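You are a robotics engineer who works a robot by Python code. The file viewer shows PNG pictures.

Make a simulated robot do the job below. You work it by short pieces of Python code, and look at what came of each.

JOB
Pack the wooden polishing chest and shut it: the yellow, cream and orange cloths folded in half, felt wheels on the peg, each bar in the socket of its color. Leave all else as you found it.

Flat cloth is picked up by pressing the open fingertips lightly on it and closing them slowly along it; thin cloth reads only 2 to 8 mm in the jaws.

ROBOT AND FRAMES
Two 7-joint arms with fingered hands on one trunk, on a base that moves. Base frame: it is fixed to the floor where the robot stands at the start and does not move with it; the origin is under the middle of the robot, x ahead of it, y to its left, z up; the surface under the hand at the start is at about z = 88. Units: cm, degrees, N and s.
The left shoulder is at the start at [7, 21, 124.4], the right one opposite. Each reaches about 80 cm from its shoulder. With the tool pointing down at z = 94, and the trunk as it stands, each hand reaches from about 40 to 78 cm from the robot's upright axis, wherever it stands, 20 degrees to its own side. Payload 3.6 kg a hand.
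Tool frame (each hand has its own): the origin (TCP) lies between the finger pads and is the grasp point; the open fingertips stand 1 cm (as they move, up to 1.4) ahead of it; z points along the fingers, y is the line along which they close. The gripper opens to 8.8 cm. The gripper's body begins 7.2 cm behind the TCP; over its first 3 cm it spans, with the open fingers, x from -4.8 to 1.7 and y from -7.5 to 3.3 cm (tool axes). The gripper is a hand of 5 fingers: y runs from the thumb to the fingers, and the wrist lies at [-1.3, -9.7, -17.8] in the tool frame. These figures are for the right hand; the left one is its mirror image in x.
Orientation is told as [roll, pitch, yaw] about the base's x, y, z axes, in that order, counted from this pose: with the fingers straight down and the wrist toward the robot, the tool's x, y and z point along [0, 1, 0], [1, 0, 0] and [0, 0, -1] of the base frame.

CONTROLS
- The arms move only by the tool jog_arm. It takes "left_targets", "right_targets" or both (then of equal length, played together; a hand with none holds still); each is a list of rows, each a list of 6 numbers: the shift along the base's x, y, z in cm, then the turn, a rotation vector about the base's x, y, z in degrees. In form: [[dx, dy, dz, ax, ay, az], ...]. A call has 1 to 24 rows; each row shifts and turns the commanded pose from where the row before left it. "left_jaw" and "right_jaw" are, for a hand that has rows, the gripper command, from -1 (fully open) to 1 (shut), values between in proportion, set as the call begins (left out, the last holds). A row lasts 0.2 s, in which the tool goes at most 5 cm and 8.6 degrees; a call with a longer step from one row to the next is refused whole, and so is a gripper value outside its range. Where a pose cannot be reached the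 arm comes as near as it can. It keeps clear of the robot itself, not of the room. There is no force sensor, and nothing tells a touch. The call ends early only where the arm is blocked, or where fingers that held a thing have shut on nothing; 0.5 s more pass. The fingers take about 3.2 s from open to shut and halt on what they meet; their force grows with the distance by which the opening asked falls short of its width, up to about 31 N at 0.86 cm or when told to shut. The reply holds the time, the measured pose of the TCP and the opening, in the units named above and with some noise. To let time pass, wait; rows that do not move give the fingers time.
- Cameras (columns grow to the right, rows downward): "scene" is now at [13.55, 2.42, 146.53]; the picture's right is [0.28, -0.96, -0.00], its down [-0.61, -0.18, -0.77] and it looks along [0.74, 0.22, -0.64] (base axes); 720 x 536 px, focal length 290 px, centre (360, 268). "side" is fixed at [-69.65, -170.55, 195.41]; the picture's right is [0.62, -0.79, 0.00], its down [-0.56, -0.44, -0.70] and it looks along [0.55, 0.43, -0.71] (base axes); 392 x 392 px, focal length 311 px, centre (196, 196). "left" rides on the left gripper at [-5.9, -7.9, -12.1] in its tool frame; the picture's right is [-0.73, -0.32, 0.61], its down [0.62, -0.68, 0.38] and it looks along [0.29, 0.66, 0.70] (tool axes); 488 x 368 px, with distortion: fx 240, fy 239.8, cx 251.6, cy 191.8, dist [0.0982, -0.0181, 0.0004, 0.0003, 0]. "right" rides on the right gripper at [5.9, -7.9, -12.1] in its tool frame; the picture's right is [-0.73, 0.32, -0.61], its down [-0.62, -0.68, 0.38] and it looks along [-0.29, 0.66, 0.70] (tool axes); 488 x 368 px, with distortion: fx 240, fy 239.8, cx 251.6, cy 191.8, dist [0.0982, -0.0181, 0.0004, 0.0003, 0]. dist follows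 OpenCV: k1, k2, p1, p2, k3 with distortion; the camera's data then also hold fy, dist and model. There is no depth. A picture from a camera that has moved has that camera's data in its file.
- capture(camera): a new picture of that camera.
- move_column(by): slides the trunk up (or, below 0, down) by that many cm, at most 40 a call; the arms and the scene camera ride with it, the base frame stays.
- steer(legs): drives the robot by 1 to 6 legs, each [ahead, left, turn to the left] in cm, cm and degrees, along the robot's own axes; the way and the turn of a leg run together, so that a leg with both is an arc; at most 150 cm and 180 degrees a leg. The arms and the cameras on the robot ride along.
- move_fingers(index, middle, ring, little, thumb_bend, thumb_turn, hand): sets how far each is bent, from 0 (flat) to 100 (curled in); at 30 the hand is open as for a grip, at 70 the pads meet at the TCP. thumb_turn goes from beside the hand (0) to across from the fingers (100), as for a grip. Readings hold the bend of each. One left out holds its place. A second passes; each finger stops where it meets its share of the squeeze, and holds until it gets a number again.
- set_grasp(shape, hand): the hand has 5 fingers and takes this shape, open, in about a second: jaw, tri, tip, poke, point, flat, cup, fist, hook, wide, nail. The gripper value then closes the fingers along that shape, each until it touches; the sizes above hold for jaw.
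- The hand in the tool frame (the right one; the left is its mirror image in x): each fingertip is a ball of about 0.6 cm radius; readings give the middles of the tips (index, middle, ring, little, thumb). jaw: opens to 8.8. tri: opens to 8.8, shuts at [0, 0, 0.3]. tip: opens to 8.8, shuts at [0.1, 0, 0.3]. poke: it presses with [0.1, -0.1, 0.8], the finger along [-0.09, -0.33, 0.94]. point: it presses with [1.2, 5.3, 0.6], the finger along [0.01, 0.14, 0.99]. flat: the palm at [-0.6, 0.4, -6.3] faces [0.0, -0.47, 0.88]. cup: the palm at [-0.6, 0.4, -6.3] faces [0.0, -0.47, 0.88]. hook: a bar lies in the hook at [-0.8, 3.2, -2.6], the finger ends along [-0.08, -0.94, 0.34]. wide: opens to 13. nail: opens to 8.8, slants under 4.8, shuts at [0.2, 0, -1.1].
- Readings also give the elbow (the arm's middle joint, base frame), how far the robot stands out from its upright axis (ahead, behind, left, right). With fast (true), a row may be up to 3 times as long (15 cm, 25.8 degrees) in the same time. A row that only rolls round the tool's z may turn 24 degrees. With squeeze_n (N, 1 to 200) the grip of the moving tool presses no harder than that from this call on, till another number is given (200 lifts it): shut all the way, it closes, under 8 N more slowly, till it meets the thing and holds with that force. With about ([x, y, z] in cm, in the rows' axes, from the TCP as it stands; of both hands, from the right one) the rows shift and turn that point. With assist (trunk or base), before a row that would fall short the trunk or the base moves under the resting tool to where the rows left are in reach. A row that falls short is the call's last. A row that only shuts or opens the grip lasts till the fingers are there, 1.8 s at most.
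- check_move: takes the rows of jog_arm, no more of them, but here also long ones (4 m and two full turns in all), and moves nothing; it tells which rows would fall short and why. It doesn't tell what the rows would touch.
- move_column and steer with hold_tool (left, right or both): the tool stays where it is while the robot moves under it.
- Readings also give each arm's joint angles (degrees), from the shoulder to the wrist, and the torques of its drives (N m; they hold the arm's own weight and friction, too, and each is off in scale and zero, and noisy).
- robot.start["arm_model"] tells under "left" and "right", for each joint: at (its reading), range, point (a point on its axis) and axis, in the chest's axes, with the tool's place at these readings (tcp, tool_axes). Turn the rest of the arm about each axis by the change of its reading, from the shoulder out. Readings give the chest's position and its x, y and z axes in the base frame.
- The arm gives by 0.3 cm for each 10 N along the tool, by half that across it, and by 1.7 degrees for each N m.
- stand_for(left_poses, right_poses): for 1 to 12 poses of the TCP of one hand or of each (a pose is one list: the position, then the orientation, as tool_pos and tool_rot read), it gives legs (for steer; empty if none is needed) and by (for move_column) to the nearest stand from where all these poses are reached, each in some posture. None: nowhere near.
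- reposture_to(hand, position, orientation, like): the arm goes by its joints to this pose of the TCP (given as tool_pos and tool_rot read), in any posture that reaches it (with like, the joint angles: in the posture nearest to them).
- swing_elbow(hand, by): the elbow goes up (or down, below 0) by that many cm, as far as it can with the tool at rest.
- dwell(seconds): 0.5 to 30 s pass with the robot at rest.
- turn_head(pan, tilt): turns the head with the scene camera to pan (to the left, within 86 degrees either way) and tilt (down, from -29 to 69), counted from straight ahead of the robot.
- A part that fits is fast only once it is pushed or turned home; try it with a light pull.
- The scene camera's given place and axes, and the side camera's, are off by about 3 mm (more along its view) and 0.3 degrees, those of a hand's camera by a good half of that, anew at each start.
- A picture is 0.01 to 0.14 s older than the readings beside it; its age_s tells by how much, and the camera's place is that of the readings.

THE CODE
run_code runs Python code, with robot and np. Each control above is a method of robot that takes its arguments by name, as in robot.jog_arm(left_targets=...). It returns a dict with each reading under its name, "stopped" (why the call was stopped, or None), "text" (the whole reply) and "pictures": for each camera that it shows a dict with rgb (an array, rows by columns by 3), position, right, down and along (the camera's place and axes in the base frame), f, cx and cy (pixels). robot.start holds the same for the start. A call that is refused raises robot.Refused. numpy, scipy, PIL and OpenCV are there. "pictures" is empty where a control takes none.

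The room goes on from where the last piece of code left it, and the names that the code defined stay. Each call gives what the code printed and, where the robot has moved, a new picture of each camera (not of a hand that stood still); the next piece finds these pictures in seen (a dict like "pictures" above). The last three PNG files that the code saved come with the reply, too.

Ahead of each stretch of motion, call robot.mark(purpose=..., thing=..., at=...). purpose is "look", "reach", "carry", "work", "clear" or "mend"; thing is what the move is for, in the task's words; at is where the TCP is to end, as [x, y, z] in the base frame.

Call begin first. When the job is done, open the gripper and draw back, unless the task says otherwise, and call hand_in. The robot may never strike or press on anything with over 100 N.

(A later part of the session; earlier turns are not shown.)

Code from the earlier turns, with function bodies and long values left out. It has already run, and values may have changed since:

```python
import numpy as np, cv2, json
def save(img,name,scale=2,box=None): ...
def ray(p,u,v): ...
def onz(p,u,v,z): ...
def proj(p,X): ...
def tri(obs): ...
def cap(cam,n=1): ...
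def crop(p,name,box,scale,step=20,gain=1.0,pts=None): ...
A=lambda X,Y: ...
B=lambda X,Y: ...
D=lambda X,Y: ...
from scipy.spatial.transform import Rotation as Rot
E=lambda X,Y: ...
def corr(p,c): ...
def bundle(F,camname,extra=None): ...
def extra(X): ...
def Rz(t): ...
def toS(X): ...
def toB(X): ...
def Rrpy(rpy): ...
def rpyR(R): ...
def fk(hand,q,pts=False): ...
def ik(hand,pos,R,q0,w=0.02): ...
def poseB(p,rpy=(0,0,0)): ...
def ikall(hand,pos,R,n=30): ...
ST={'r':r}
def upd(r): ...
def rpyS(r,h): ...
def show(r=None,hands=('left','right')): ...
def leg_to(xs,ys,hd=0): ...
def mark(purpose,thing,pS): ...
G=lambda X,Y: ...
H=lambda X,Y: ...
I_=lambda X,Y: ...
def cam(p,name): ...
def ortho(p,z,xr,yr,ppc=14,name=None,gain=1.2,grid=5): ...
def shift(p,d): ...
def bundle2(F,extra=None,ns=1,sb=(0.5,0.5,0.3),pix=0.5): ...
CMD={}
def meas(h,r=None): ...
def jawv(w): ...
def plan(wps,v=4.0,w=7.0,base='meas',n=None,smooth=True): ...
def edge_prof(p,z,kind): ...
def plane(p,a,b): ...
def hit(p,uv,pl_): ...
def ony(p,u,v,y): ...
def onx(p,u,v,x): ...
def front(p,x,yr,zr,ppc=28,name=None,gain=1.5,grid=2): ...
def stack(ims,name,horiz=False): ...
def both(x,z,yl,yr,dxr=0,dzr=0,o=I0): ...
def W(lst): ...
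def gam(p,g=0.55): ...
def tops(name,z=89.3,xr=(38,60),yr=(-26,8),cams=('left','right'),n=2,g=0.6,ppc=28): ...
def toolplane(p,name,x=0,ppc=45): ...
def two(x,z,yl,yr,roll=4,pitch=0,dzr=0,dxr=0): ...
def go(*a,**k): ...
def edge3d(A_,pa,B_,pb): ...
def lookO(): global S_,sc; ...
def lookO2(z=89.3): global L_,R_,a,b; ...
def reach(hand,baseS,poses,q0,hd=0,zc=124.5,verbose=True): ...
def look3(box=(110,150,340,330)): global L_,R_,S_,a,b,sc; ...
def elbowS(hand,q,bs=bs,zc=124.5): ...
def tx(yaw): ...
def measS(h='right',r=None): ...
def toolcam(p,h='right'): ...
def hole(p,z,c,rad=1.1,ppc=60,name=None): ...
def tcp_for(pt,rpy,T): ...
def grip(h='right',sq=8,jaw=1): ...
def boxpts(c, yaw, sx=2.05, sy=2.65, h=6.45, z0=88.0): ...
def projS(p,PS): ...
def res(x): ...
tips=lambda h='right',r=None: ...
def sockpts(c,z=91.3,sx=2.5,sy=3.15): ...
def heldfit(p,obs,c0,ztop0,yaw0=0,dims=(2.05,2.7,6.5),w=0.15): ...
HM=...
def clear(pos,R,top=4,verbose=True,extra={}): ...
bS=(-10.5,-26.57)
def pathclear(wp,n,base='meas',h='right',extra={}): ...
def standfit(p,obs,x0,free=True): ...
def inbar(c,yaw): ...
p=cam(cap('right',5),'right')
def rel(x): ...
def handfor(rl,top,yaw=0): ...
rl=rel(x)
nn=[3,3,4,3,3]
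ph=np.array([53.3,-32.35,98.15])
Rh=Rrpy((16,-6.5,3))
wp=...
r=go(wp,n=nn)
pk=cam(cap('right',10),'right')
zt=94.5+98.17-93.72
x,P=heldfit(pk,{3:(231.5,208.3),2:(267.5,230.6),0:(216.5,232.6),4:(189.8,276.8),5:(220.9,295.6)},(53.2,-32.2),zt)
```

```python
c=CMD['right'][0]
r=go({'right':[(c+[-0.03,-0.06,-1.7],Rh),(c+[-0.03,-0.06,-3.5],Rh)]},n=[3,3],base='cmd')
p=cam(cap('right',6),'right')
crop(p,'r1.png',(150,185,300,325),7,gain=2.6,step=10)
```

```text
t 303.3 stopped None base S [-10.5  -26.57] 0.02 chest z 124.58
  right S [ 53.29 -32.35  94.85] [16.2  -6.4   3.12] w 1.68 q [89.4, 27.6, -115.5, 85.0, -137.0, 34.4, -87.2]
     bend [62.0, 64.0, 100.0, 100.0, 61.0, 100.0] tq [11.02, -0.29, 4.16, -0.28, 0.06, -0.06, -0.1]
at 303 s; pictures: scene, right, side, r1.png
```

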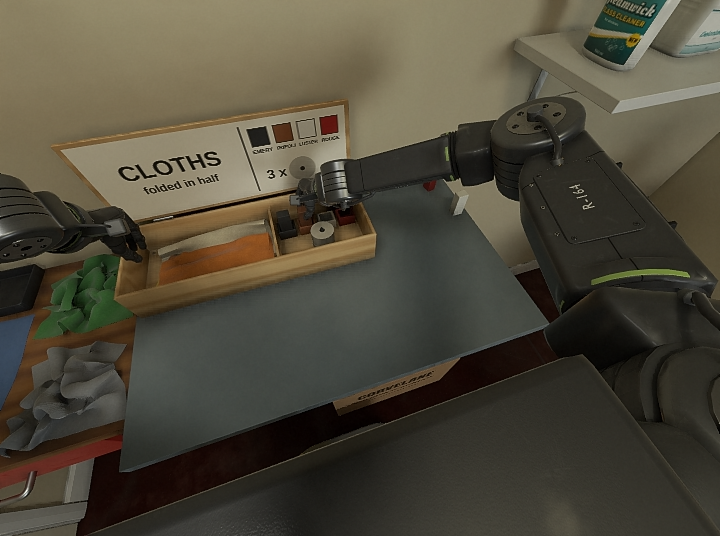

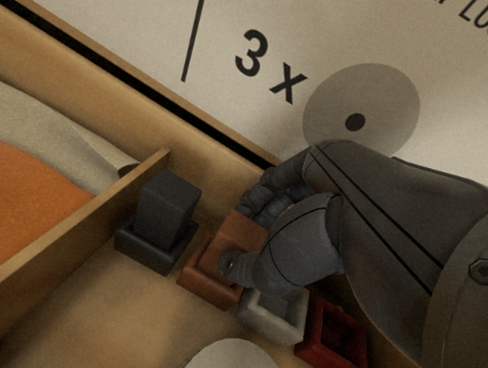

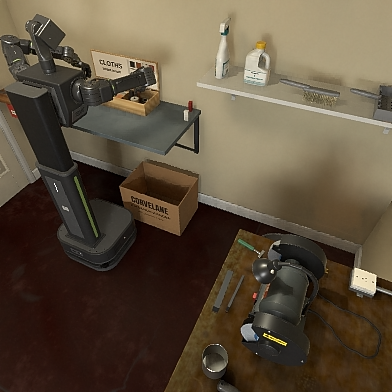

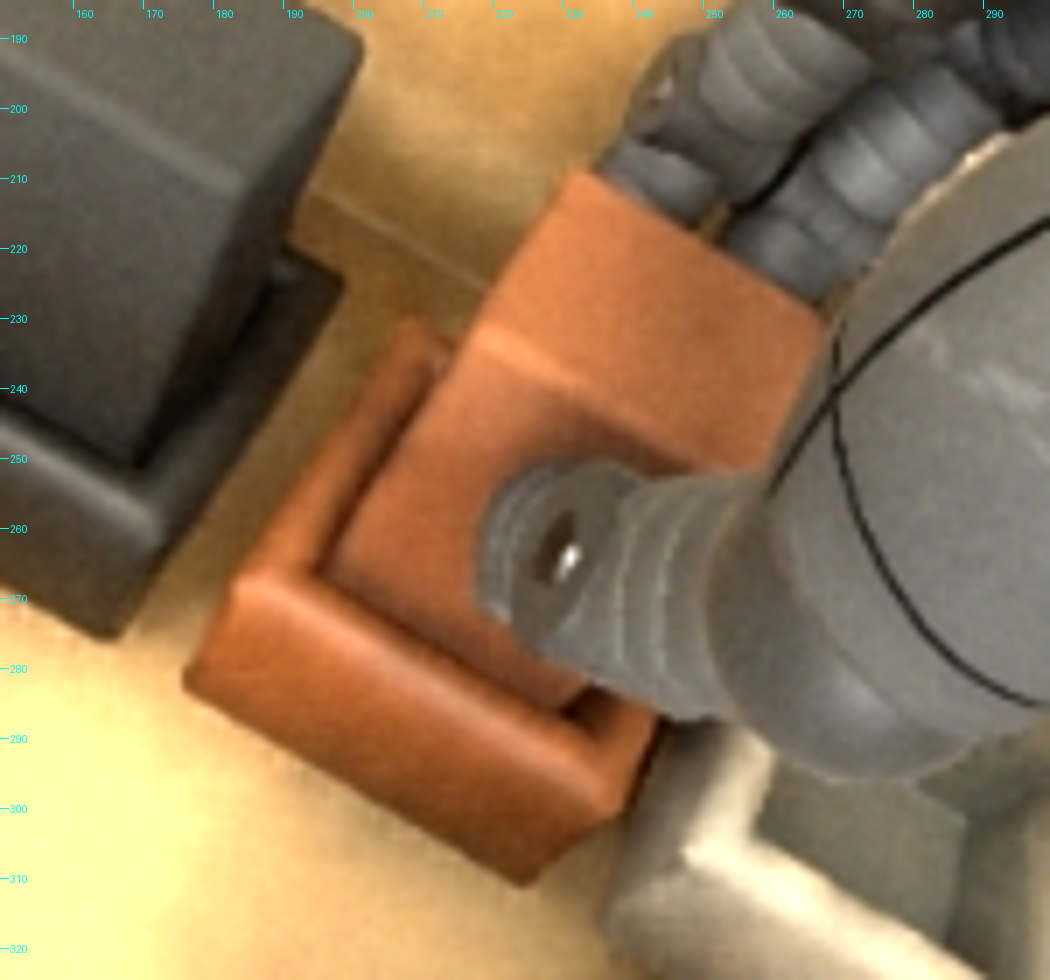

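```python
q0=ST['r']['right_joint angles']
o=reach('right',bS,[((52,-45,101.5),(8,-5,0)),((48.5,-62,101),(2,-5,0)),((47.2,-71,98.8),(0,-5,0)),((47.5,-71.2,93.9),(0,-5,0))],q0)
print([k for k in ST['r'] if 'elbow' in k], toS(ST['r']['right_elbow']))
ps=cam(cap('scene',6),'scene')
crop(ps,'s1.png',(430,170,490,230),14,gain=1.6,step=10,pts=projS(ps,boxpts((47.5,-71.25),0,2.05,2.7,6.5)))
```

```text
   right (52, -45, 101.5) (8, -5, 0) err 0.00 margin 33 [  90.   47. -101.   95. -126.   48. -113.]
   right (48.5, -62, 101) (2, -5, 0) err 0.00 margin 34 [  88.   68. -100.   96. -117.   43. -138.]
   right (47.2, -71, 98.8) (0, -5, 0) err 0.01 margin 16 [  88.   73. -104.   87. -106.   34. -156.]
   right (47.5, -71.2, 93.9) (0, -5, 0) err 0.01 margin 19 [  84.   70. -108.   82. -108.   27. -153.]
['left_elbow', 'right_elbow'] [ 25.23 -59.76 123.1 ]
at 303 s; pictures: s1.png
```

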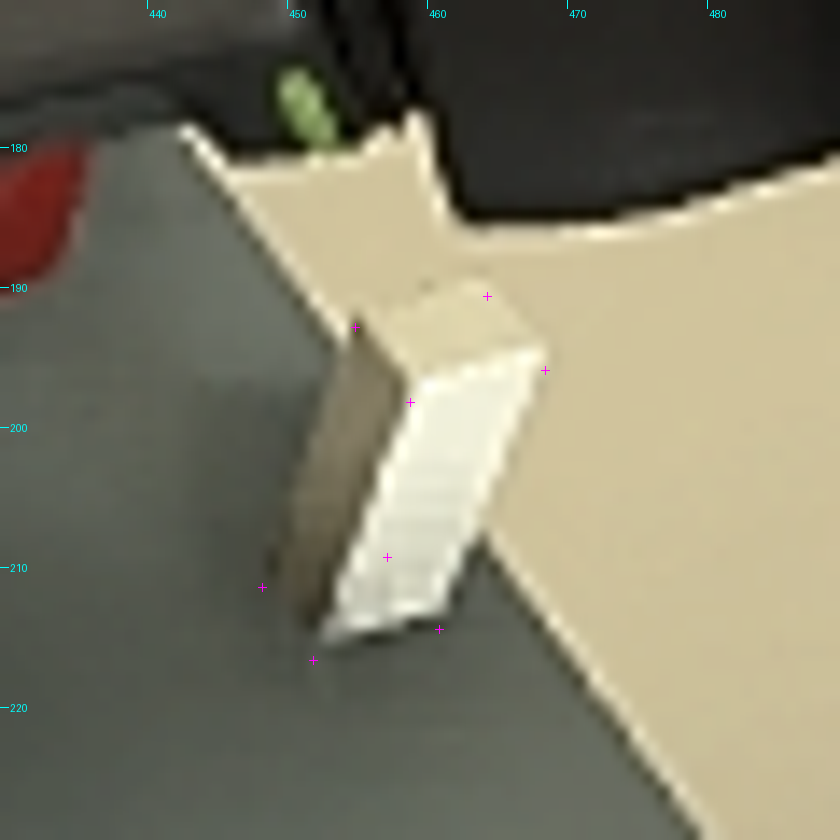

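```python
for q,e,m in o: print(elbowS('right',q,bS)[[1,3,5]].round(1).tolist())
wp={'right':[((52.9,-32.6,98.2),(15,-6,3)),((51.8,-39,101.5),(11,-5,2)),((49,-60,101),(3,-5,0)),((47.6,-71.2,98.6),(0,-5,0))]}
pathclear(wp,[2,2,5,4]); r=go(wp,n=[2,2,5,4],check=True); print(r.keys())
```

```text
[[-3.5, -47.6, 124.5], [19.6, -68.0, 123.8], [40.8, -48.7, 118.0]]
[[-3.5, -47.6, 124.5], [10.8, -74.9, 123.7], [37.3, -63.9, 117.8]]
[[-3.5, -47.6, 124.5], [8.1, -76.2, 123.5], [36.0, -72.3, 115.7]]
[[-3.5, -47.6, 124.5], [9.5, -75.4, 122.3], [36.3, -72.5, 110.8]]
0 [ 53.3 -32.3  94.8] [16. -6.  3.] [(0.4, 'kn_m', 'back'), (0.77, 'kn_i', 'back')]
1 [ 53.2 -32.4  96.5] [16. -6.  3.] [(1.03, 'kn_m', 'lid'), (1.16, 'kn_i', 'lid')]
2 [ 52.9 -32.6  98.2] [15. -6.  3.] [(1.29, 'kn_m', 'lid'), (1.41, 'kn_i', 'lid')]
3 [ 52.4 -35.  100.3] [13. -5.  3.] [(1.77, 'kn_m', 'lid'), (1.87, 'kn_i', 'lid')]
4 [ 51.8 -39.  101.5] [11. -5.  2.] [(2.38, 'kn_m', 'lid'), (2.47, 'kn_i', 'lid')]
5 [ 51.2 -42.9 101.5] [ 9. -5.  2.] [(2.97, 'kn_m', 'lid'), (3.04, 'kn_i', 'lid')]
6 [ 50.6 -47.4 101.4] [ 8. -5.  1.] [(3.76, 'kn_i', 'lid'), (4.33, 'kn_m', 'lid')]
7 [ 50.  -51.9 101.3] [ 6. -5.  1.] [(6.73, 'kn_i', 'lid'), (7.89, 'kn_m', 'wall')]
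8 [ 49.5 -56.3 101.2] [ 5. -5.  0.] [(8.45, 'kn_m', 'wall'), (8.47, 'kn_i', 'wall')]
9 [ 49. -60. 101.] [ 3. -5.  0.] [(8.93, 'kn_m', 'wall'), (8.94, 'kn_i', 'wall')]
10 [ 48.6 -63.2 100.7] [ 2. -5. -0.] [(9.35, 'kn_i', 'wall'), (9.35, 'kn_m', 'wall')]
11 [ 48.2 -66.2 100.1] [ 1. -5. -0.] [(9.72, 'kn_m', 'wall'), (9.73, 'kn_i', 'wall')]
12 [ 47.9 -68.9  99.4] [ 1. -5. -0.] [(10.05, 'kn_m', 'wall'), (10.06, 'kn_i', 'wall')]
13 [ 47.6 -71.2  98.6] [-0. -5.  0.] [(10.34, 'kn_i', 'wall'), (10.34, 'kn_m', 'wall')]
rows 13 every row is in reach
right fingertips at the last pose, as now bent (base frame): [[63.7, -57.6, 98.2], [63.9, -59.0, 98.2], [62.1, -60.9, 103.8], [62.2, -61.8, 104.3], [60.9, -58.9, 98.0]]
dict_keys(['stopped', 'text', 'every row is in reach', 'right fingertips at the last pose, as now bent (base frame)', 'pictures'])
at 303 s; pictures: scene, side
```

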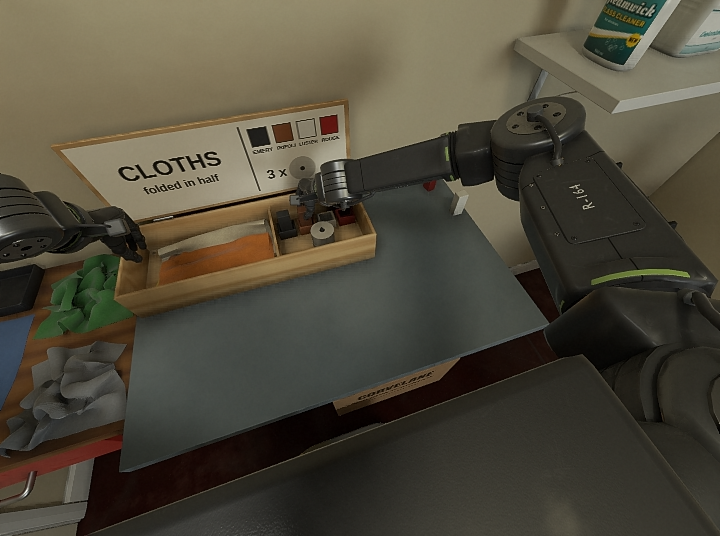

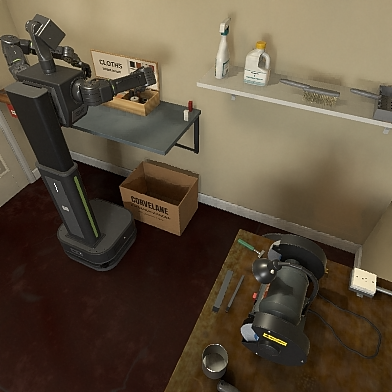

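```python
o_,d_=ray(ps,514,41); o_=toS(o_); d_=toS(d_); Xc=o_+d_*(62.5-o_[0])/d_[0]; print('back corner',Xc,'front',toS(onz(ps,618,101,Xc[2])))
assert Xc[1]<-81
mark('clear','brown bar',(52.9,-32.6,98.2))
m=meas('right')[0]
r=go({'right':[(m+[-0.22,0,0.0],Rh)]},jaw=jawv(3.0),n=[3],base='meas'); print(r['right_fingertips'])
assert r['right_gripper_width']>2.6
mark('reach','white bar',(47.9,-71.4,93.9))
r=go(wp,n=[2,2,5,4])
pb=cam(cap('right',6),'right')
crop(pb,'r1.png',(130,190,290,320),6,gain=1.3,step=10,pts=projS(pb,boxpts((47.9,-71.5),0,2.05,2.7,6.5)))
```

```text
back corner [ 62.5  -83.38 120.71] front [ 35.65 -84.69 120.71]
t 304.4 stopped None base S [-10.5  -26.57] 0.02 chest z 124.56
  right S [ 53.03 -32.35  94.63] [15.6  -6.5   2.72] w 2.89 q [89.2, 27.7, -115.3, 86.0, -138.4, 35.9, -86.0]
     bend [56.0, 56.0, 99.0, 100.0, 56.0, 100.0] tq [14.01, 0.96, 5.77, -0.12, -0.25, -0.19, -0.01]
[[0.69, 2.07, 0.31], [-0.71, 2.15, 0.22], [-2.07, -0.54, -5.23], [-3.08, -0.62, -5.72], [-0.01, -2.1, 0.27]]
t 308.3 stopped None base S [-10.5  -26.57] 0.02 chest z 124.48
  right S [ 47.63 -71.17  98.59] [ 0.4  -4.8  -0.08] w 3.0 q [103.5, 71.4, -124.0, 87.4, -102.9, 29.3, -153.1]
     bend [56.0, 56.0, 95.0, 96.0, 56.0, 100.0] tq [8.86, -2.73, 6.26, -0.43, -0.15, -0.36, 0.04]
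at 308 s; pictures: scene, right, side, r1.png
```

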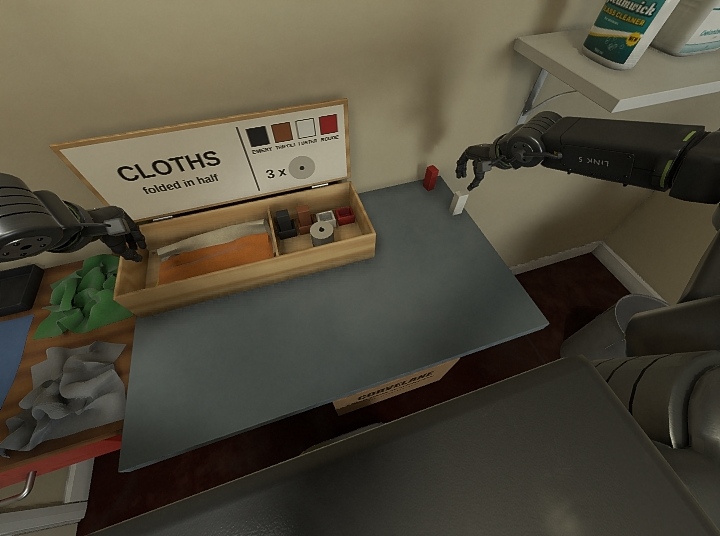

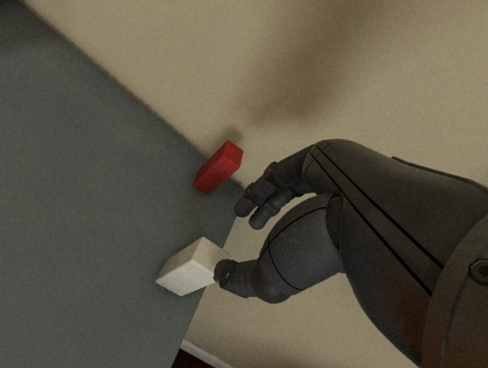

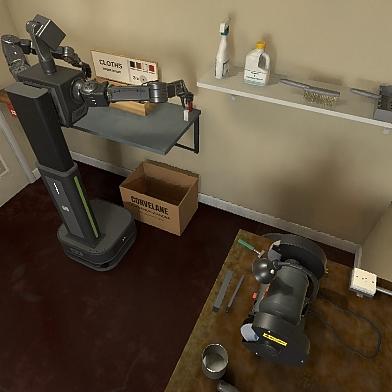

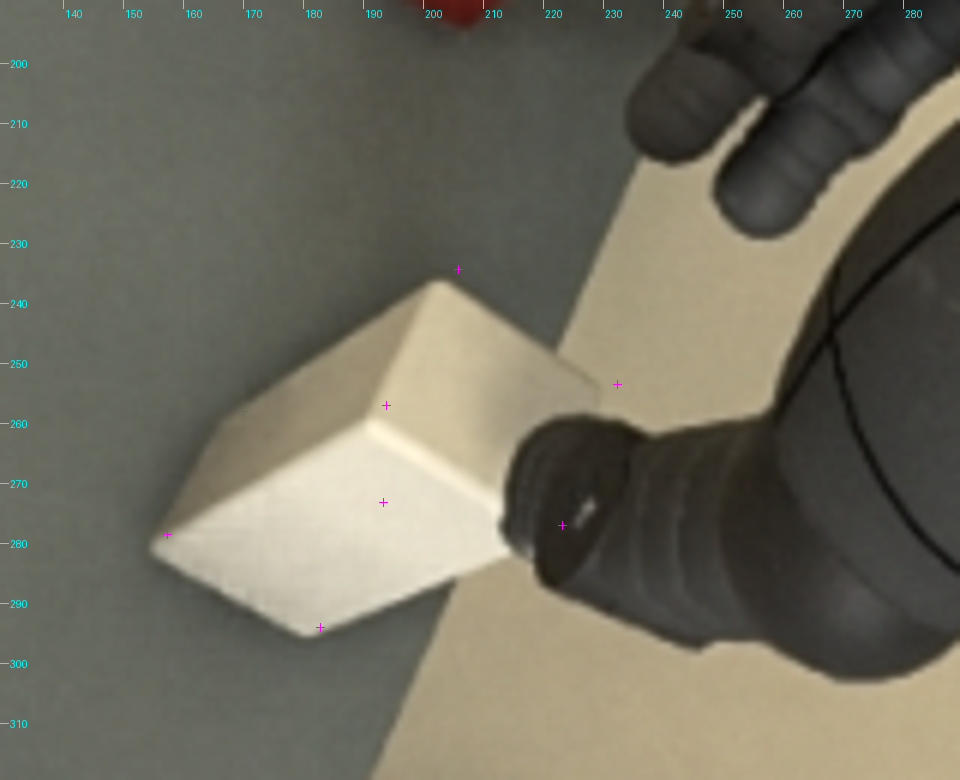

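```python
xw=standfit(pb,{0:(190.7,259.6),3:(202.5,235),2:(230,253.7),4:(153.8,280.6),5:(180.3,296.3),7:(166,259.5)},(47.9,-71.5,0))
crop(pb,'r1.png',(180,130,255,205),13,gain=2.0,step=10,pts=projS(pb,boxpts((58.85,-68.95),-78.6,2.05,2.7,6.5)))
PW=pb
```

```text
[ 47.64 -71.3    1.77   6.59] [-0.  -0.4  0.   0.4  0.   0.2 -0.1  0.4 -0.1 -0.7  0.2  0.2  0.3]
at 308 s; pictures: r1.png
```

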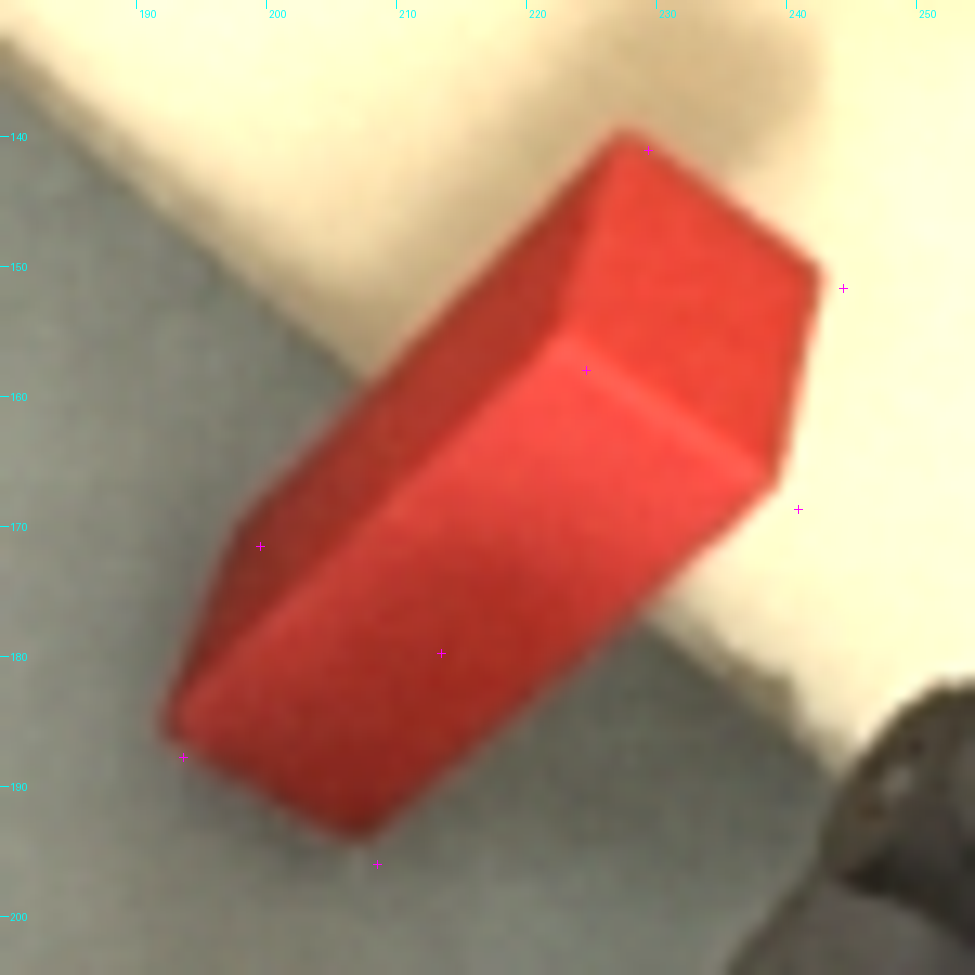

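```python
xr=standfit(PW,{0:(227.5,138.7),1:(222.5,155.5),2:(239.3,166.7),3:(243,150),4:(197.5,170),5:(191.3,185.8),6:(207,195)},(58.85,-68.95,-78.6))
wp={'right':[((47.7,-71.28,96.0),(0,-5,1.6)),((47.72,-71.28,93.92),(0,-5,1.6))]}
r=go(wp,n=[3,2],jaw=jawv(4.2))
p=cam(cap('right',4),'right'); print(inbar(xw[:2],xw[2]))
crop(p,'r1.png',(160,170,320,310),6,gain=1.4,step=10,pts=projS(p,np.vstack([boxpts(xw[:2],xw[2],2.05,2.7,6.5),tips()[[0,1,4]]])))
```

```text
[ 58.84 -68.66 -79.11   6.56] [ 0.2  0.2  0.1  0.1 -0.3 -0.1 -0.1 -0.2  0.2  0.   0.2  0.4 -0.4 -0.4  0.2]
t 309.9 stopped None base S [-10.5  -26.57] 0.02 chest z 124.48
  right S [ 47.72 -71.32  93.93] [-0.2  -5.2   1.82] w 4.06 q [96.4, 68.6, -124.6, 83.3, -104.4, 21.3, -152.9]
     bend [51.0, 51.0, 95.0, 96.0, 53.0, 100.0] tq [9.18, -0.28, 6.03, -0.53, -0.06, -0.33, -0.01]
[[ 2.79  0.68 -0.63]
 [ 2.78 -0.75 -0.55]
 [-2.68 -0.04 -1.12]]
at 310 s; pictures: scene, right, side, r1.png
```

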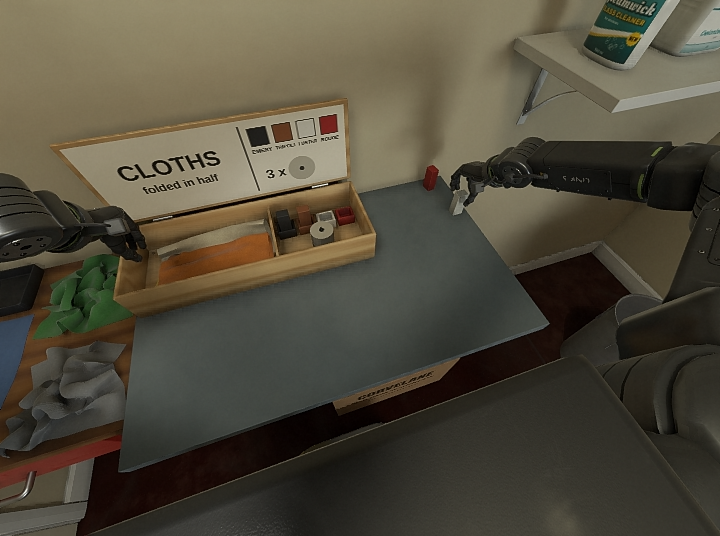

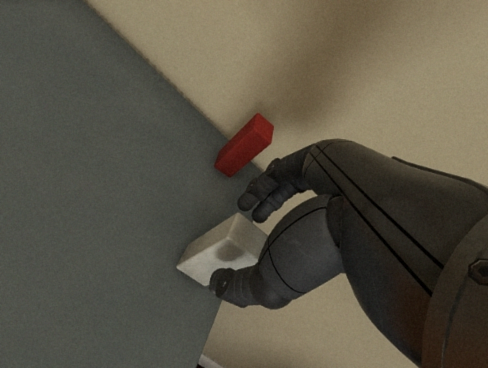

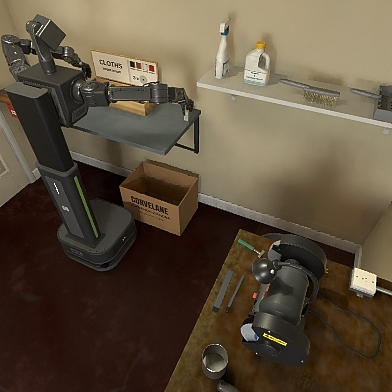

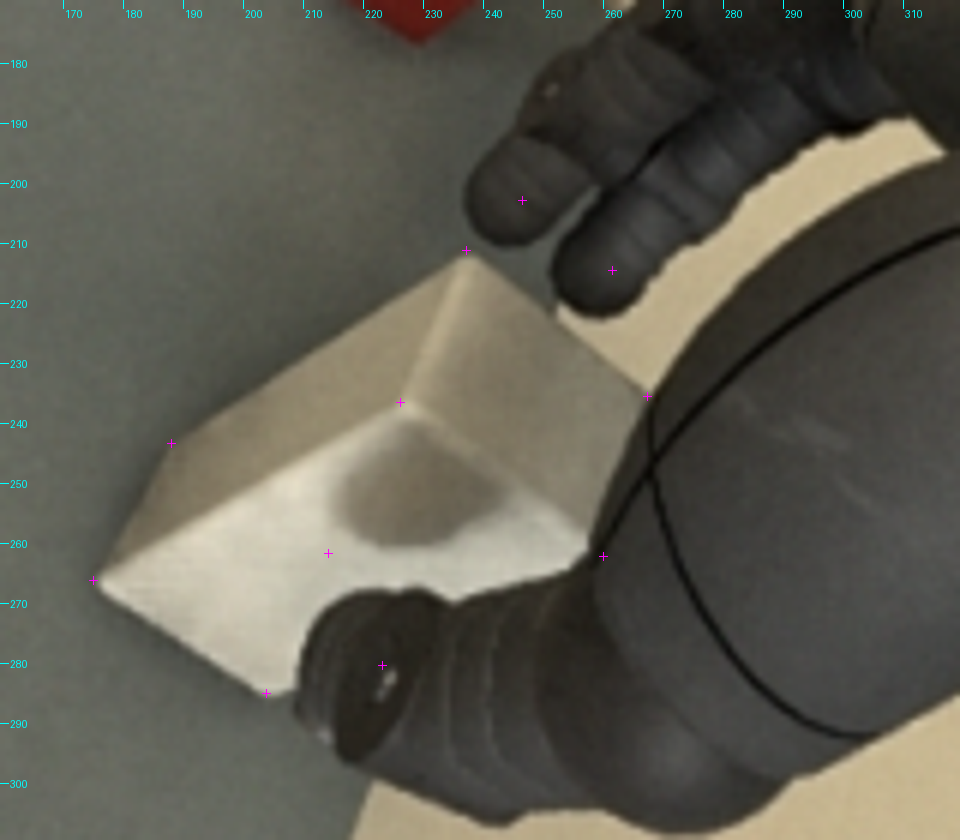

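```python
r=grip('right',sq=10); print(inbar(xw[:2],xw[2]))
assert 1.4<r['right_gripper_width']<2.2
zg=meas('right')[0][2]
ph=np.array([53.25,-37.17,98.35]); Rh=Rrpy((0,-5,-0.1))
wp={'right':[((48.0,-70.5,97.5),(0,-5,1.6)),((49.8,-61,102.6),(0,-5,1)),((52.0,-48,103.7),(0,-5,0.5)),(ph+[-0.15,-1.2,4.4],Rh),(ph,Rh)]}
nn=[2,3,3,3,4]
rows,end,path=plan(wp,4,7,'meas',nn,True); print(path['right'][0].round(1).tolist())
mark('carry','white bar',(53.25,-37.17,95.0))
r=go(wp,n=nn); print(r['right_fingertips'])
pk=cam(cap('right',10),'right')
crop(pk,'r1.png',(140,195,280,325),7.5,gain=1.8,step=10,pts=projS(pk,np.vstack([sockpts((53.2,-37.2))[:4],sockpts((53.2,-42.15))[:4]])))
```

```text
t 311.9 stopped None base S [-10.5  -26.57] 0.02 chest z 124.48
  right S [ 47.72 -71.29  93.94] [-0.2  -5.2   1.82] w 1.64 q [96.4, 68.7, -124.6, 83.4, -104.5, 21.3, -152.7]
     bend [63.0, 63.0, 99.0, 100.0, 61.0, 100.0] tq [9.61, -0.58, 5.76, -0.65, -0.07, -0.29, 0.0]
     [[0.71, 1.4, 0.31], [-0.71, 1.28, 0.36], [-2.12, -0.65, -5.12], [-3.0, -0.65, -5.67], [0.02, -1.6, 0.34]]
[[ 1.5   0.72 -0.74]
 [ 1.39 -0.7  -0.8 ]
 [-1.48  0.03 -1.04]]
[[47.7, -71.3, 93.9], [47.8, -71.1, 95.7], [48.0, -70.5, 97.5], [48.4, -68.6, 99.5], [49.1, -64.9, 101.4], [49.8, -61.0, 102.6], [50.6, -56.8, 103.2], [51.4, -52.2, 103.5], [52.0, -48.0, 103.7], [52.5, -44.0, 103.6], [52.9, -40.3, 103.2], [53.1, -38.4, 102.8], [53.2, -37.9, 102.1], [53.2, -37.5, 101.1], [53.2, -37.3, 99.8], [53.2, -37.2, 98.4]]
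t 316.1 stopped None base S [-10.5  -26.57] 0.02 chest z 124.49
  right S [ 53.22 -37.23  98.31] [-0.1  -5.    0.12] w 1.56 q [94.3, 29.0, -112.9, 89.1, -130.8, 53.9, -98.9]
     bend [63.0, 63.0, 100.0, 100.0, 61.0, 100.0] tq [14.2, 0.92, 6.14, -0.44, -0.46, -0.13, -0.02]
[[0.71, 1.33, 0.26], [-0.71, 1.28, 0.36], [-2.06, -0.39, -5.47], [-3.09, -0.54, -5.97], [-0.06, -1.64, 0.31]]
at 316 s; pictures: scene, right, side, r1.png
```

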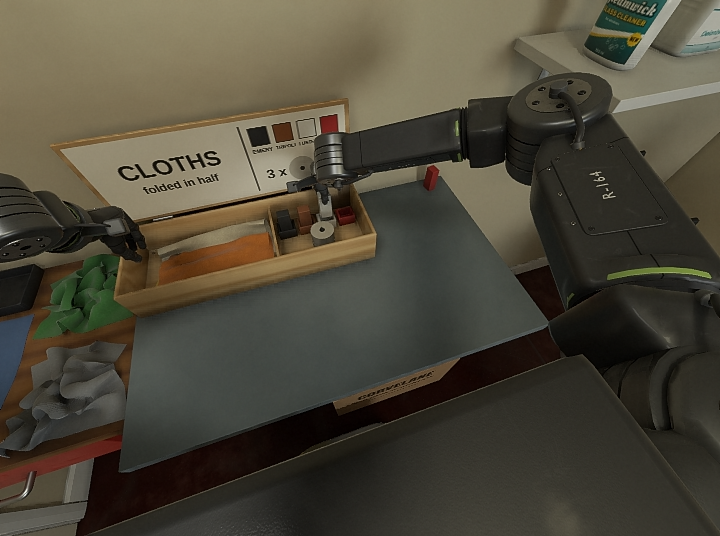

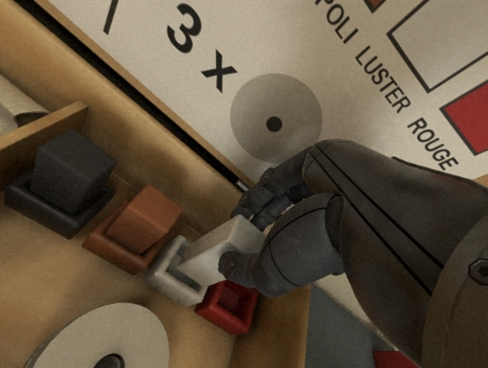

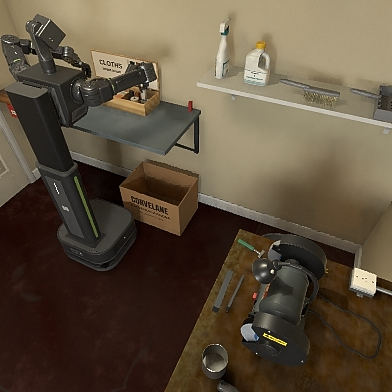

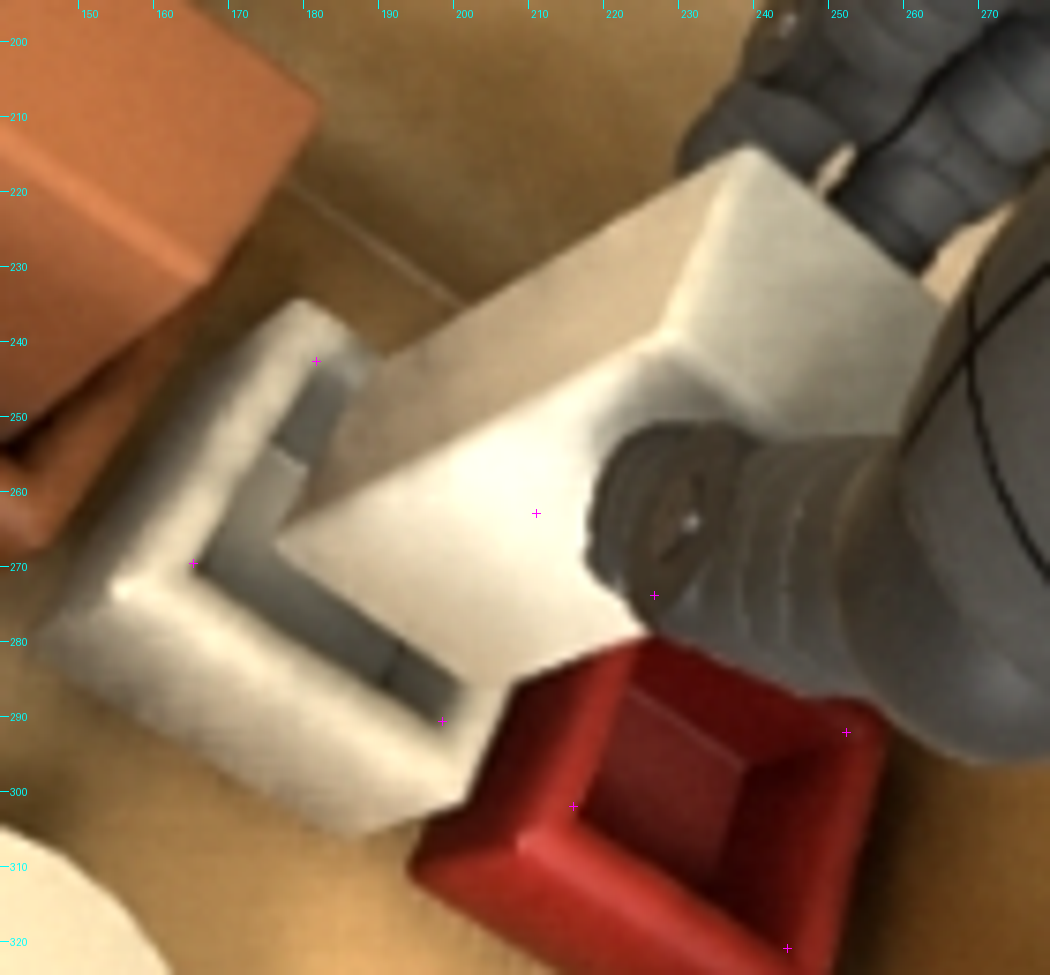

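```python
zt=94.55+98.31-93.94
x,P=heldfit(pk,{3:(239.5,213),0:(228.5,239),4:(176,267),7:(188.5,243.3),5:(205,286.5)},(53.2,-37.2),zt)
print('foot corners by z',[toS(onz(pk,u,v,zt-6.55)) for u,v in [(176,267),(205,286.5),(188.5,243.3)]])
print('socket inner corners',[toS(onz(pk,u,v,91.3)) for u,v in [(164.5,270.3),(198,292),(182,242.5)]])
print('red socket inner',[toS(onz(pk,u,v,91.3)) for u,v in [(215.3,303),(245,323)]])
```

```text
top [ 53.   -37.36  98.98] rpy [ 0.95 -0.16  0.4 ] foot [ 53.02 -37.25  92.48] res [-0.   0.   0.  -0.  -0.2  0.   0.4  0.6 -0.3 -0.6  0.3  0.1 -0.   0.1]
foot corners by z [array([ 52.05, -35.95,  92.37]), array([ 52.02, -38.69,  92.37]), array([ 54.14, -35.88,  92.37])]
socket inner corners [array([ 51.88, -35.6 ,  91.3 ]), array([ 51.85, -38.78,  91.3 ]), array([ 54.48, -35.64,  91.3 ])]
red socket inner [array([ 51.86, -40.55,  91.3 ]), array([ 51.84, -43.82,  91.3 ])]
at 316 s; pictures: none, as the robot has not moved
```

```python
c=CMD['right'][0]
r=go({'right':[(c+[0.09,0.07,-1.0],Rh),(c+[0.09,0.07,-3.4],Rh)]},n=[2,4],base='cmd')
p=cam(cap('right',6),'right')
crop(p,'r1.png',(150,185,300,325),7,gain=1.8,step=10)
```

```text
t 317.7 stopped None base S [-10.5  -26.57] 0.02 chest z 124.53
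  right S [ 53.33 -37.13  95.08] [-0.1  -5.    0.12] w 1.6 q [91.1, 27.3, -114.8, 86.2, -134.2, 51.2, -96.2]
     bend [63.0, 63.0, 100.0, 100.0, 61.0, 100.0] tq [11.69, 0.31, 4.56, -0.66, -0.17, 0.07, -0.04]
at 318 s; pictures: scene, right, side, r1.png
```

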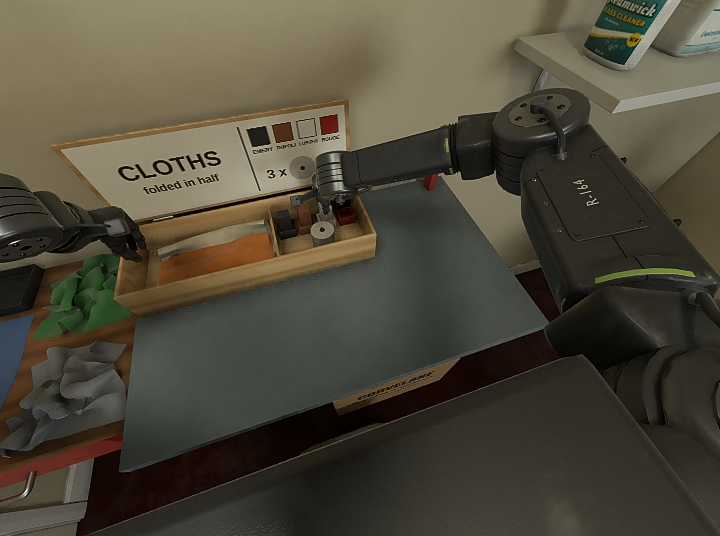

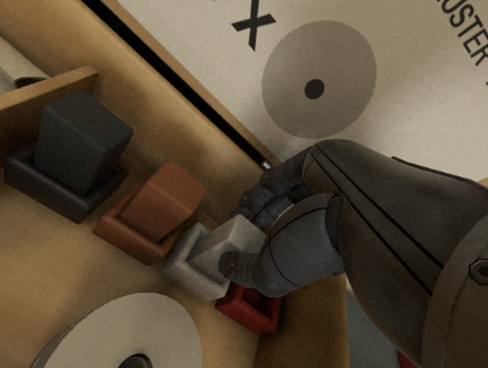

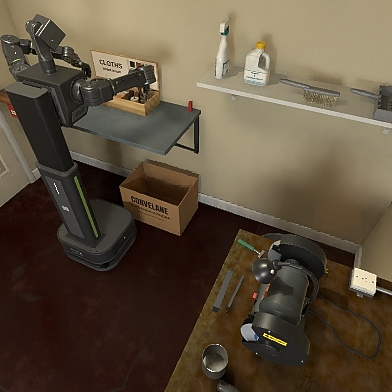

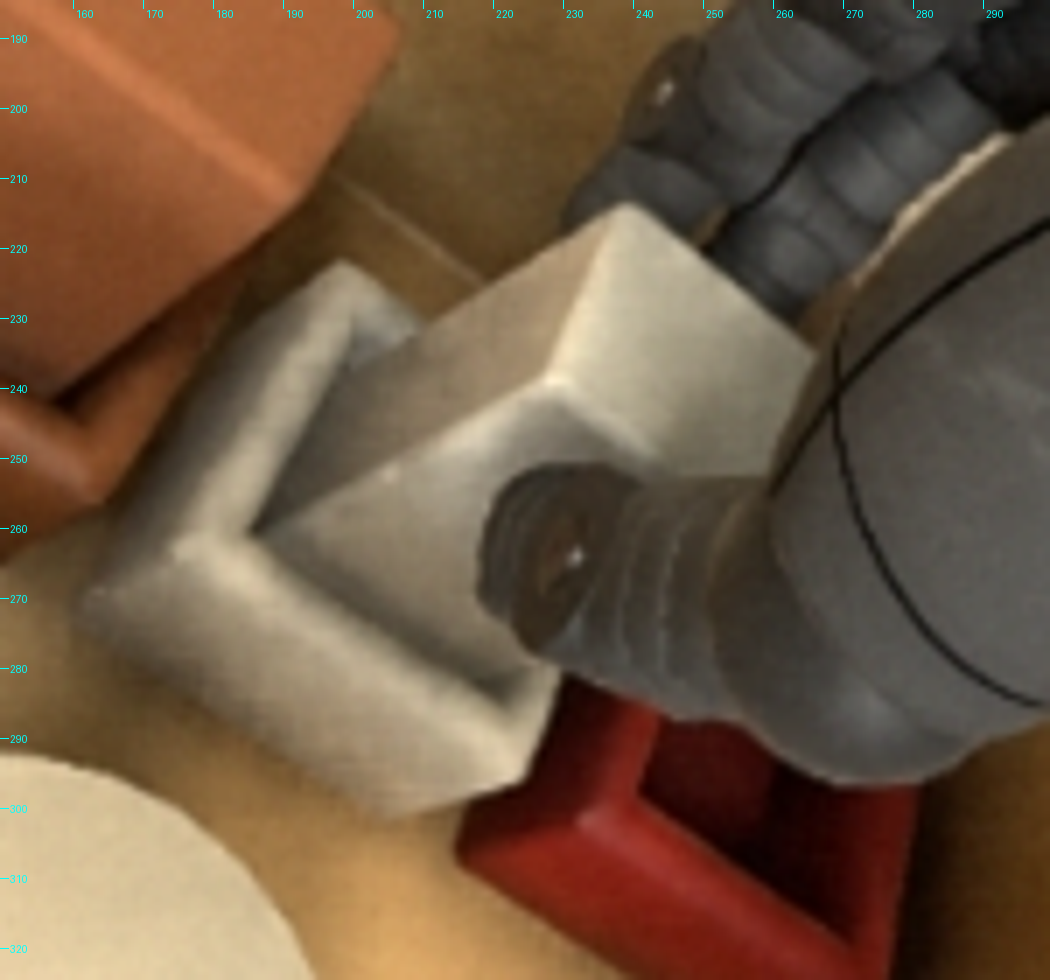

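```python
HM['pip_r']=((-2.3,0.95,-3.1),0.75); HM['pip_l']=((-3.6,1.0,-3.8),0.7); HM.pop('kn_r'); HM.pop('kn_l')
q0=ST['r']['right_joint angles']
for rs in [(10,-6,7),(11,-6,5),(12,-6,3),(9,-6,9)]:
    Rs_=Rrpy(rs); Rp=Rz(-79.1)@Rs_
    print(rs); clear((58.7,-68.8,93.8),Rp,3); clear((53.3,-42.3,94.9),Rs_,4)
    reach('right',bS,[((54,-55,101),Rrpy((6,-6,-40))),((57.8,-68.4,98.3),Rp),((58.7,-68.8,93.8),Rp)],q0)
wp={'right':[((53.0,-37.3,98.2),(0,-5,0)),((52.3,-43,101.3),(2,-5,-12)),((54.0,-58,101.0),(8,-6,-50)),((57.8,-68.4,98.3),(11,-6,-74))]}
nn=[2,2,5,4]
pathclear(wp,nn); r=go(wp,n=nn,check=True)
```

```text
(10, -6, 7)
      [(np.float64(0.96), 'cam', 'wall'), (np.float64(1.34), 'kn_i', 'wall'), (np.float64(2.34), 'mcp_i', 'wall')]
      [(np.float64(0.44), 'kn_m', 'back'), (np.float64(0.49), 'pip_r', 'rwall'), (np.float64(0.79), 'kn_i', 'back'), (np.float64(0.85), 'kn_m', 'lid')]
   right (54, -55, 101) [  6.  -6. -40.] err 0.00 margin 16 [ 100.   42. -118.   87. -128.   65.  -77.]
   right (57.8, -68.4, 98.3) [ 10.  -6. -72.] err 0.00 margin 15 [  92.   36. -118.   55. -121.   66.  -70.]
   right (58.7, -68.8, 93.8) [ 10.  -6. -72.] err 0.00 margin 20 [  83.   32. -113.   44. -123.   61.  -73.]
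(11, -6, 5)
      [(np.float64(0.82), 'cam', 'wall'), (np.float64(1.49), 'kn_i', 'wall'), (np.float64(2.51), 'mcp_i', 'wall')]
      [(np.float64(0.44), 'pip_r', 'rwall'), (np.float64(0.45), 'kn_m', 'back'), (np.float64(0.77), 'kn_i', 'back'), (np.float64(0.87), 'kn_m', 'lid')]
   right (54, -55, 101) [  6.  -6. -40.] err 0.00 margin 16 [ 100.   42. -118.   87. -128.   65.  -77.]
   right (57.8, -68.4, 98.3) [ 11.  -6. -74.] err 0.00 margin 15 [  92.   36. -118.   55. -120.   66.  -68.]
   right (58.7, -68.8, 93.8) [ 11.  -6. -74.] err 0.00 margin 19 [  83.   31. -113.   44. -123.   62.  -70.]
(12, -6, 3)
      [(np.float64(0.69), 'cam', 'wall'), (np.float64(1.64), 'kn_i', 'wall'), (np.float64(2.69), 'mcp_i', 'wall')]
      [(np.float64(0.39), 'pip_r', 'rwall'), (np.float64(0.46), 'kn_m', 'back'), (np.float64(0.75), 'kn_i', 'back'), (np.float64(0.9), 'kn_m', 'lid')]
   right (54, -55, 101) [  6.  -6. -40.] err 0.00 margin 16 [ 100.   42. -118.   87. -128.   65.  -77.]
   right (57.8, -68.4, 98.3) [ 12.  -6. -76.] err 0.00 margin 14 [  92.   35. -119.   55. -120.   67.  -66.]
   right (58.7, -68.8, 93.8) [ 12.  -6. -76.] err 0.00 margin 19 [  83.   31. -114.   43. -123.   62.  -68.]
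(9, -6, 9)
      [(np.float64(1.1), 'cam', 'wall'), (np.float64(1.19), 'kn_i', 'wall'), (np.float64(2.17), 'mcp_i', 'wall')]
      [(np.float64(0.44), 'kn_m', 'back'), (np.float64(0.54), 'pip_r', 'rwall'), (np.float64(0.81), 'kn_i', 'back'), (np.float64(0.84), 'kn_m', 'lid')]
   right (54, -55, 101) [  6.  -6. -40.] err 0.00 margin 16 [ 100.   42. -118.   87. -128.   65.  -77.]
   right (57.8, -68.4, 98.3) [  9.  -6. -70.] err 0.00 margin 16 [  91.   36. -117.   55. -121.   65.  -73.]
   right (58.7, -68.8, 93.8) [  9.  -6. -70.] err 0.00 margin 20 [  83.   32. -112.   44. -123.   61.  -75.]
0 [ 53.3 -37.1  95.1] [-0. -5.  0.] [(0.67, 'kn_i', 'back'), (0.67, 'kn_m', 'back')]
1 [ 53.2 -37.2  96.6] [-0. -5.  0.] [(1.03, 'kn_m', 'lid'), (1.04, 'kn_i', 'lid')]
2 [ 53.  -37.3  98.2] [ 0. -5. -0.] [(1.24, 'kn_i', 'lid'), (1.24, 'kn_m', 'lid')]
3 [ 52.6 -39.5 100.1] [ 1. -5. -6.] [(1.59, 'kn_i', 'lid'), (1.75, 'kn_m', 'lid')]
4 [ 52.3 -43.  101.3] [  2.  -5. -12.] [(1.87, 'kn_i', 'lid'), (2.2, 'kn_m', 'lid')]
5 [ 52.4 -46.  101.3] [  3.  -6. -20.] [(1.97, 'kn_i', 'lid'), (3.15, 'kn_m', 'lid')]
6 [ 52.7 -49.  101.2] [  4.  -6. -27.] [(4.3, 'kn_i', 'lid'), (4.65, 'mcp_i', 'lid')]
7 [ 53.  -52.1 101.2] [  6.  -6. -35.] [(5.25, 'kn_i', 'wall'), (6.14, 'kn_m', 'wall')]
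8 [ 53.5 -55.1 101.1] [  7.  -6. -42.] [(5.05, 'kn_i', 'wall'), (6.11, 'kn_m', 'wall')]
9 [ 54. -58. 101.] [  8.  -6. -50.] [(4.87, 'kn_i', 'wall'), (5.87, 'cam', 'lid')]
10 [ 54.7 -60.7 100.7] [  9.  -6. -56.] [(4.51, 'kn_i', 'wall'), (5.5, 'cam', 'lid')]
11 [ 55.5 -63.4 100.1] [  9.  -6. -62.] [(3.93, 'kn_i', 'wall'), (5.17, 'mcp_i', 'wall')]
12 [ 56.6 -65.9  99.2] [ 10.  -6. -68.] [(3.2, 'kn_i', 'wall'), (3.87, 'cam', 'wall')]
13 [ 57.8 -68.4  98.3] [ 11.  -6. -74.] [(1.74, 'cam', 'wall'), (2.38, 'kn_i', 'wall')]
rows 13 every row is in reach
right fingertips at the last pose, as now bent (base frame): [[73.1, -54.4, 98.1], [71.9, -55.1, 97.8], [68.6, -54.3, 103.1], [67.6, -54.7, 103.3], [71.1, -52.2, 97.8]]
at 318 s; pictures: scene, side
```

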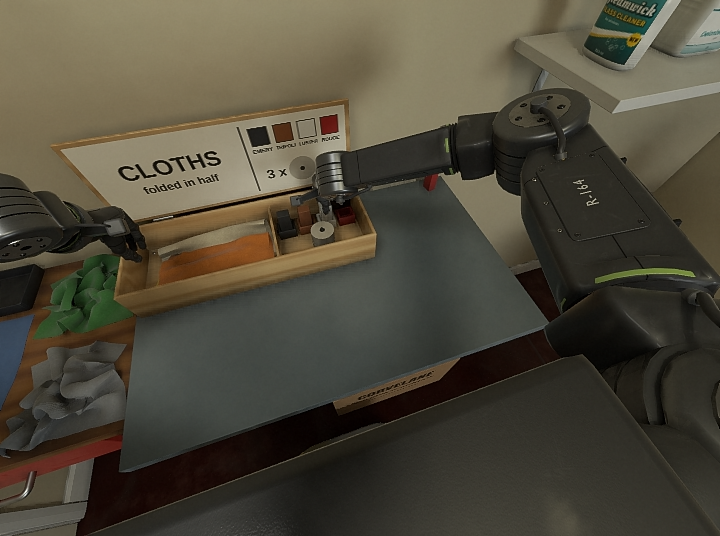

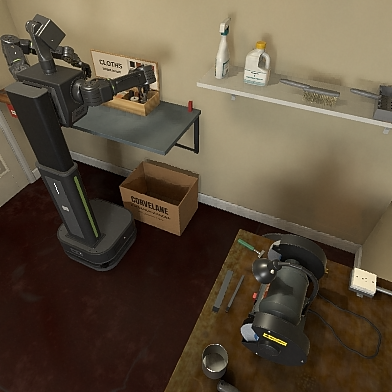

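```python
mark('clear','white bar',(53.0,-37.3,98.2))
m=meas('right')[0]
r=go({'right':[(m+[-0.22,0,0.05],Rh)]},jaw=jawv(3.0),n=[3],base='meas'); print(r['right_fingertips'])
assert r['right_gripper_width']>2.6
mark('reach','red bar',(58.7,-68.8,93.8))
wp={'right':[((53.0,-37.3,98.2),(0,-5,0)),((52.3,-43,101.3),(2,-5,-12)),((54.0,-58,101.0),(8,-6,-49)),((57.8,-68.4,98.3),(10.5,-6,-72))]}
r=go(wp,n=nn)
pb=cam(cap('right',6),'right')
crop(pb,'r1.png',(130,190,290,320),6,gain=2.2,step=10,pts=projS(pb,boxpts(xr[:2],xr[2],2.05,2.7,6.55)))
```

```text
t 318.8 stopped None base S [-10.5  -26.57] 0.02 chest z 124.52
  right S [ 53.13 -37.17  94.97] [-0.1  -4.9  -0.38] w 2.85 q [91.1, 27.4, -114.8, 86.8, -134.6, 51.9, -95.3]
     bend [56.0, 55.0, 99.0, 100.0, 56.0, 100.0] tq [13.62, 0.68, 5.86, -0.57, -0.35, -0.05, -0.02]
[[0.72, 2.07, 0.35], [-0.78, 2.06, 0.49], [-2.06, -0.59, -5.05], [-3.13, -0.76, -5.53], [-0.01, -2.21, 0.27]]
t 322.8 stopped None base S [-10.5  -26.57] 0.02 chest z 124.48
  right S [ 57.88 -68.37  98.31] [ 10.7   -6.1  -71.78] w 3.04 q [89.6, 39.1, -111.0, 59.4, -126.3, 68.7, -69.6]
     bend [56.0, 56.0, 95.0, 96.0, 56.0, 100.0] tq [13.39, 0.03, 4.57, -1.37, -0.46, 0.06, -0.01]
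at 323 s; pictures: scene, right, side, r1.png
```

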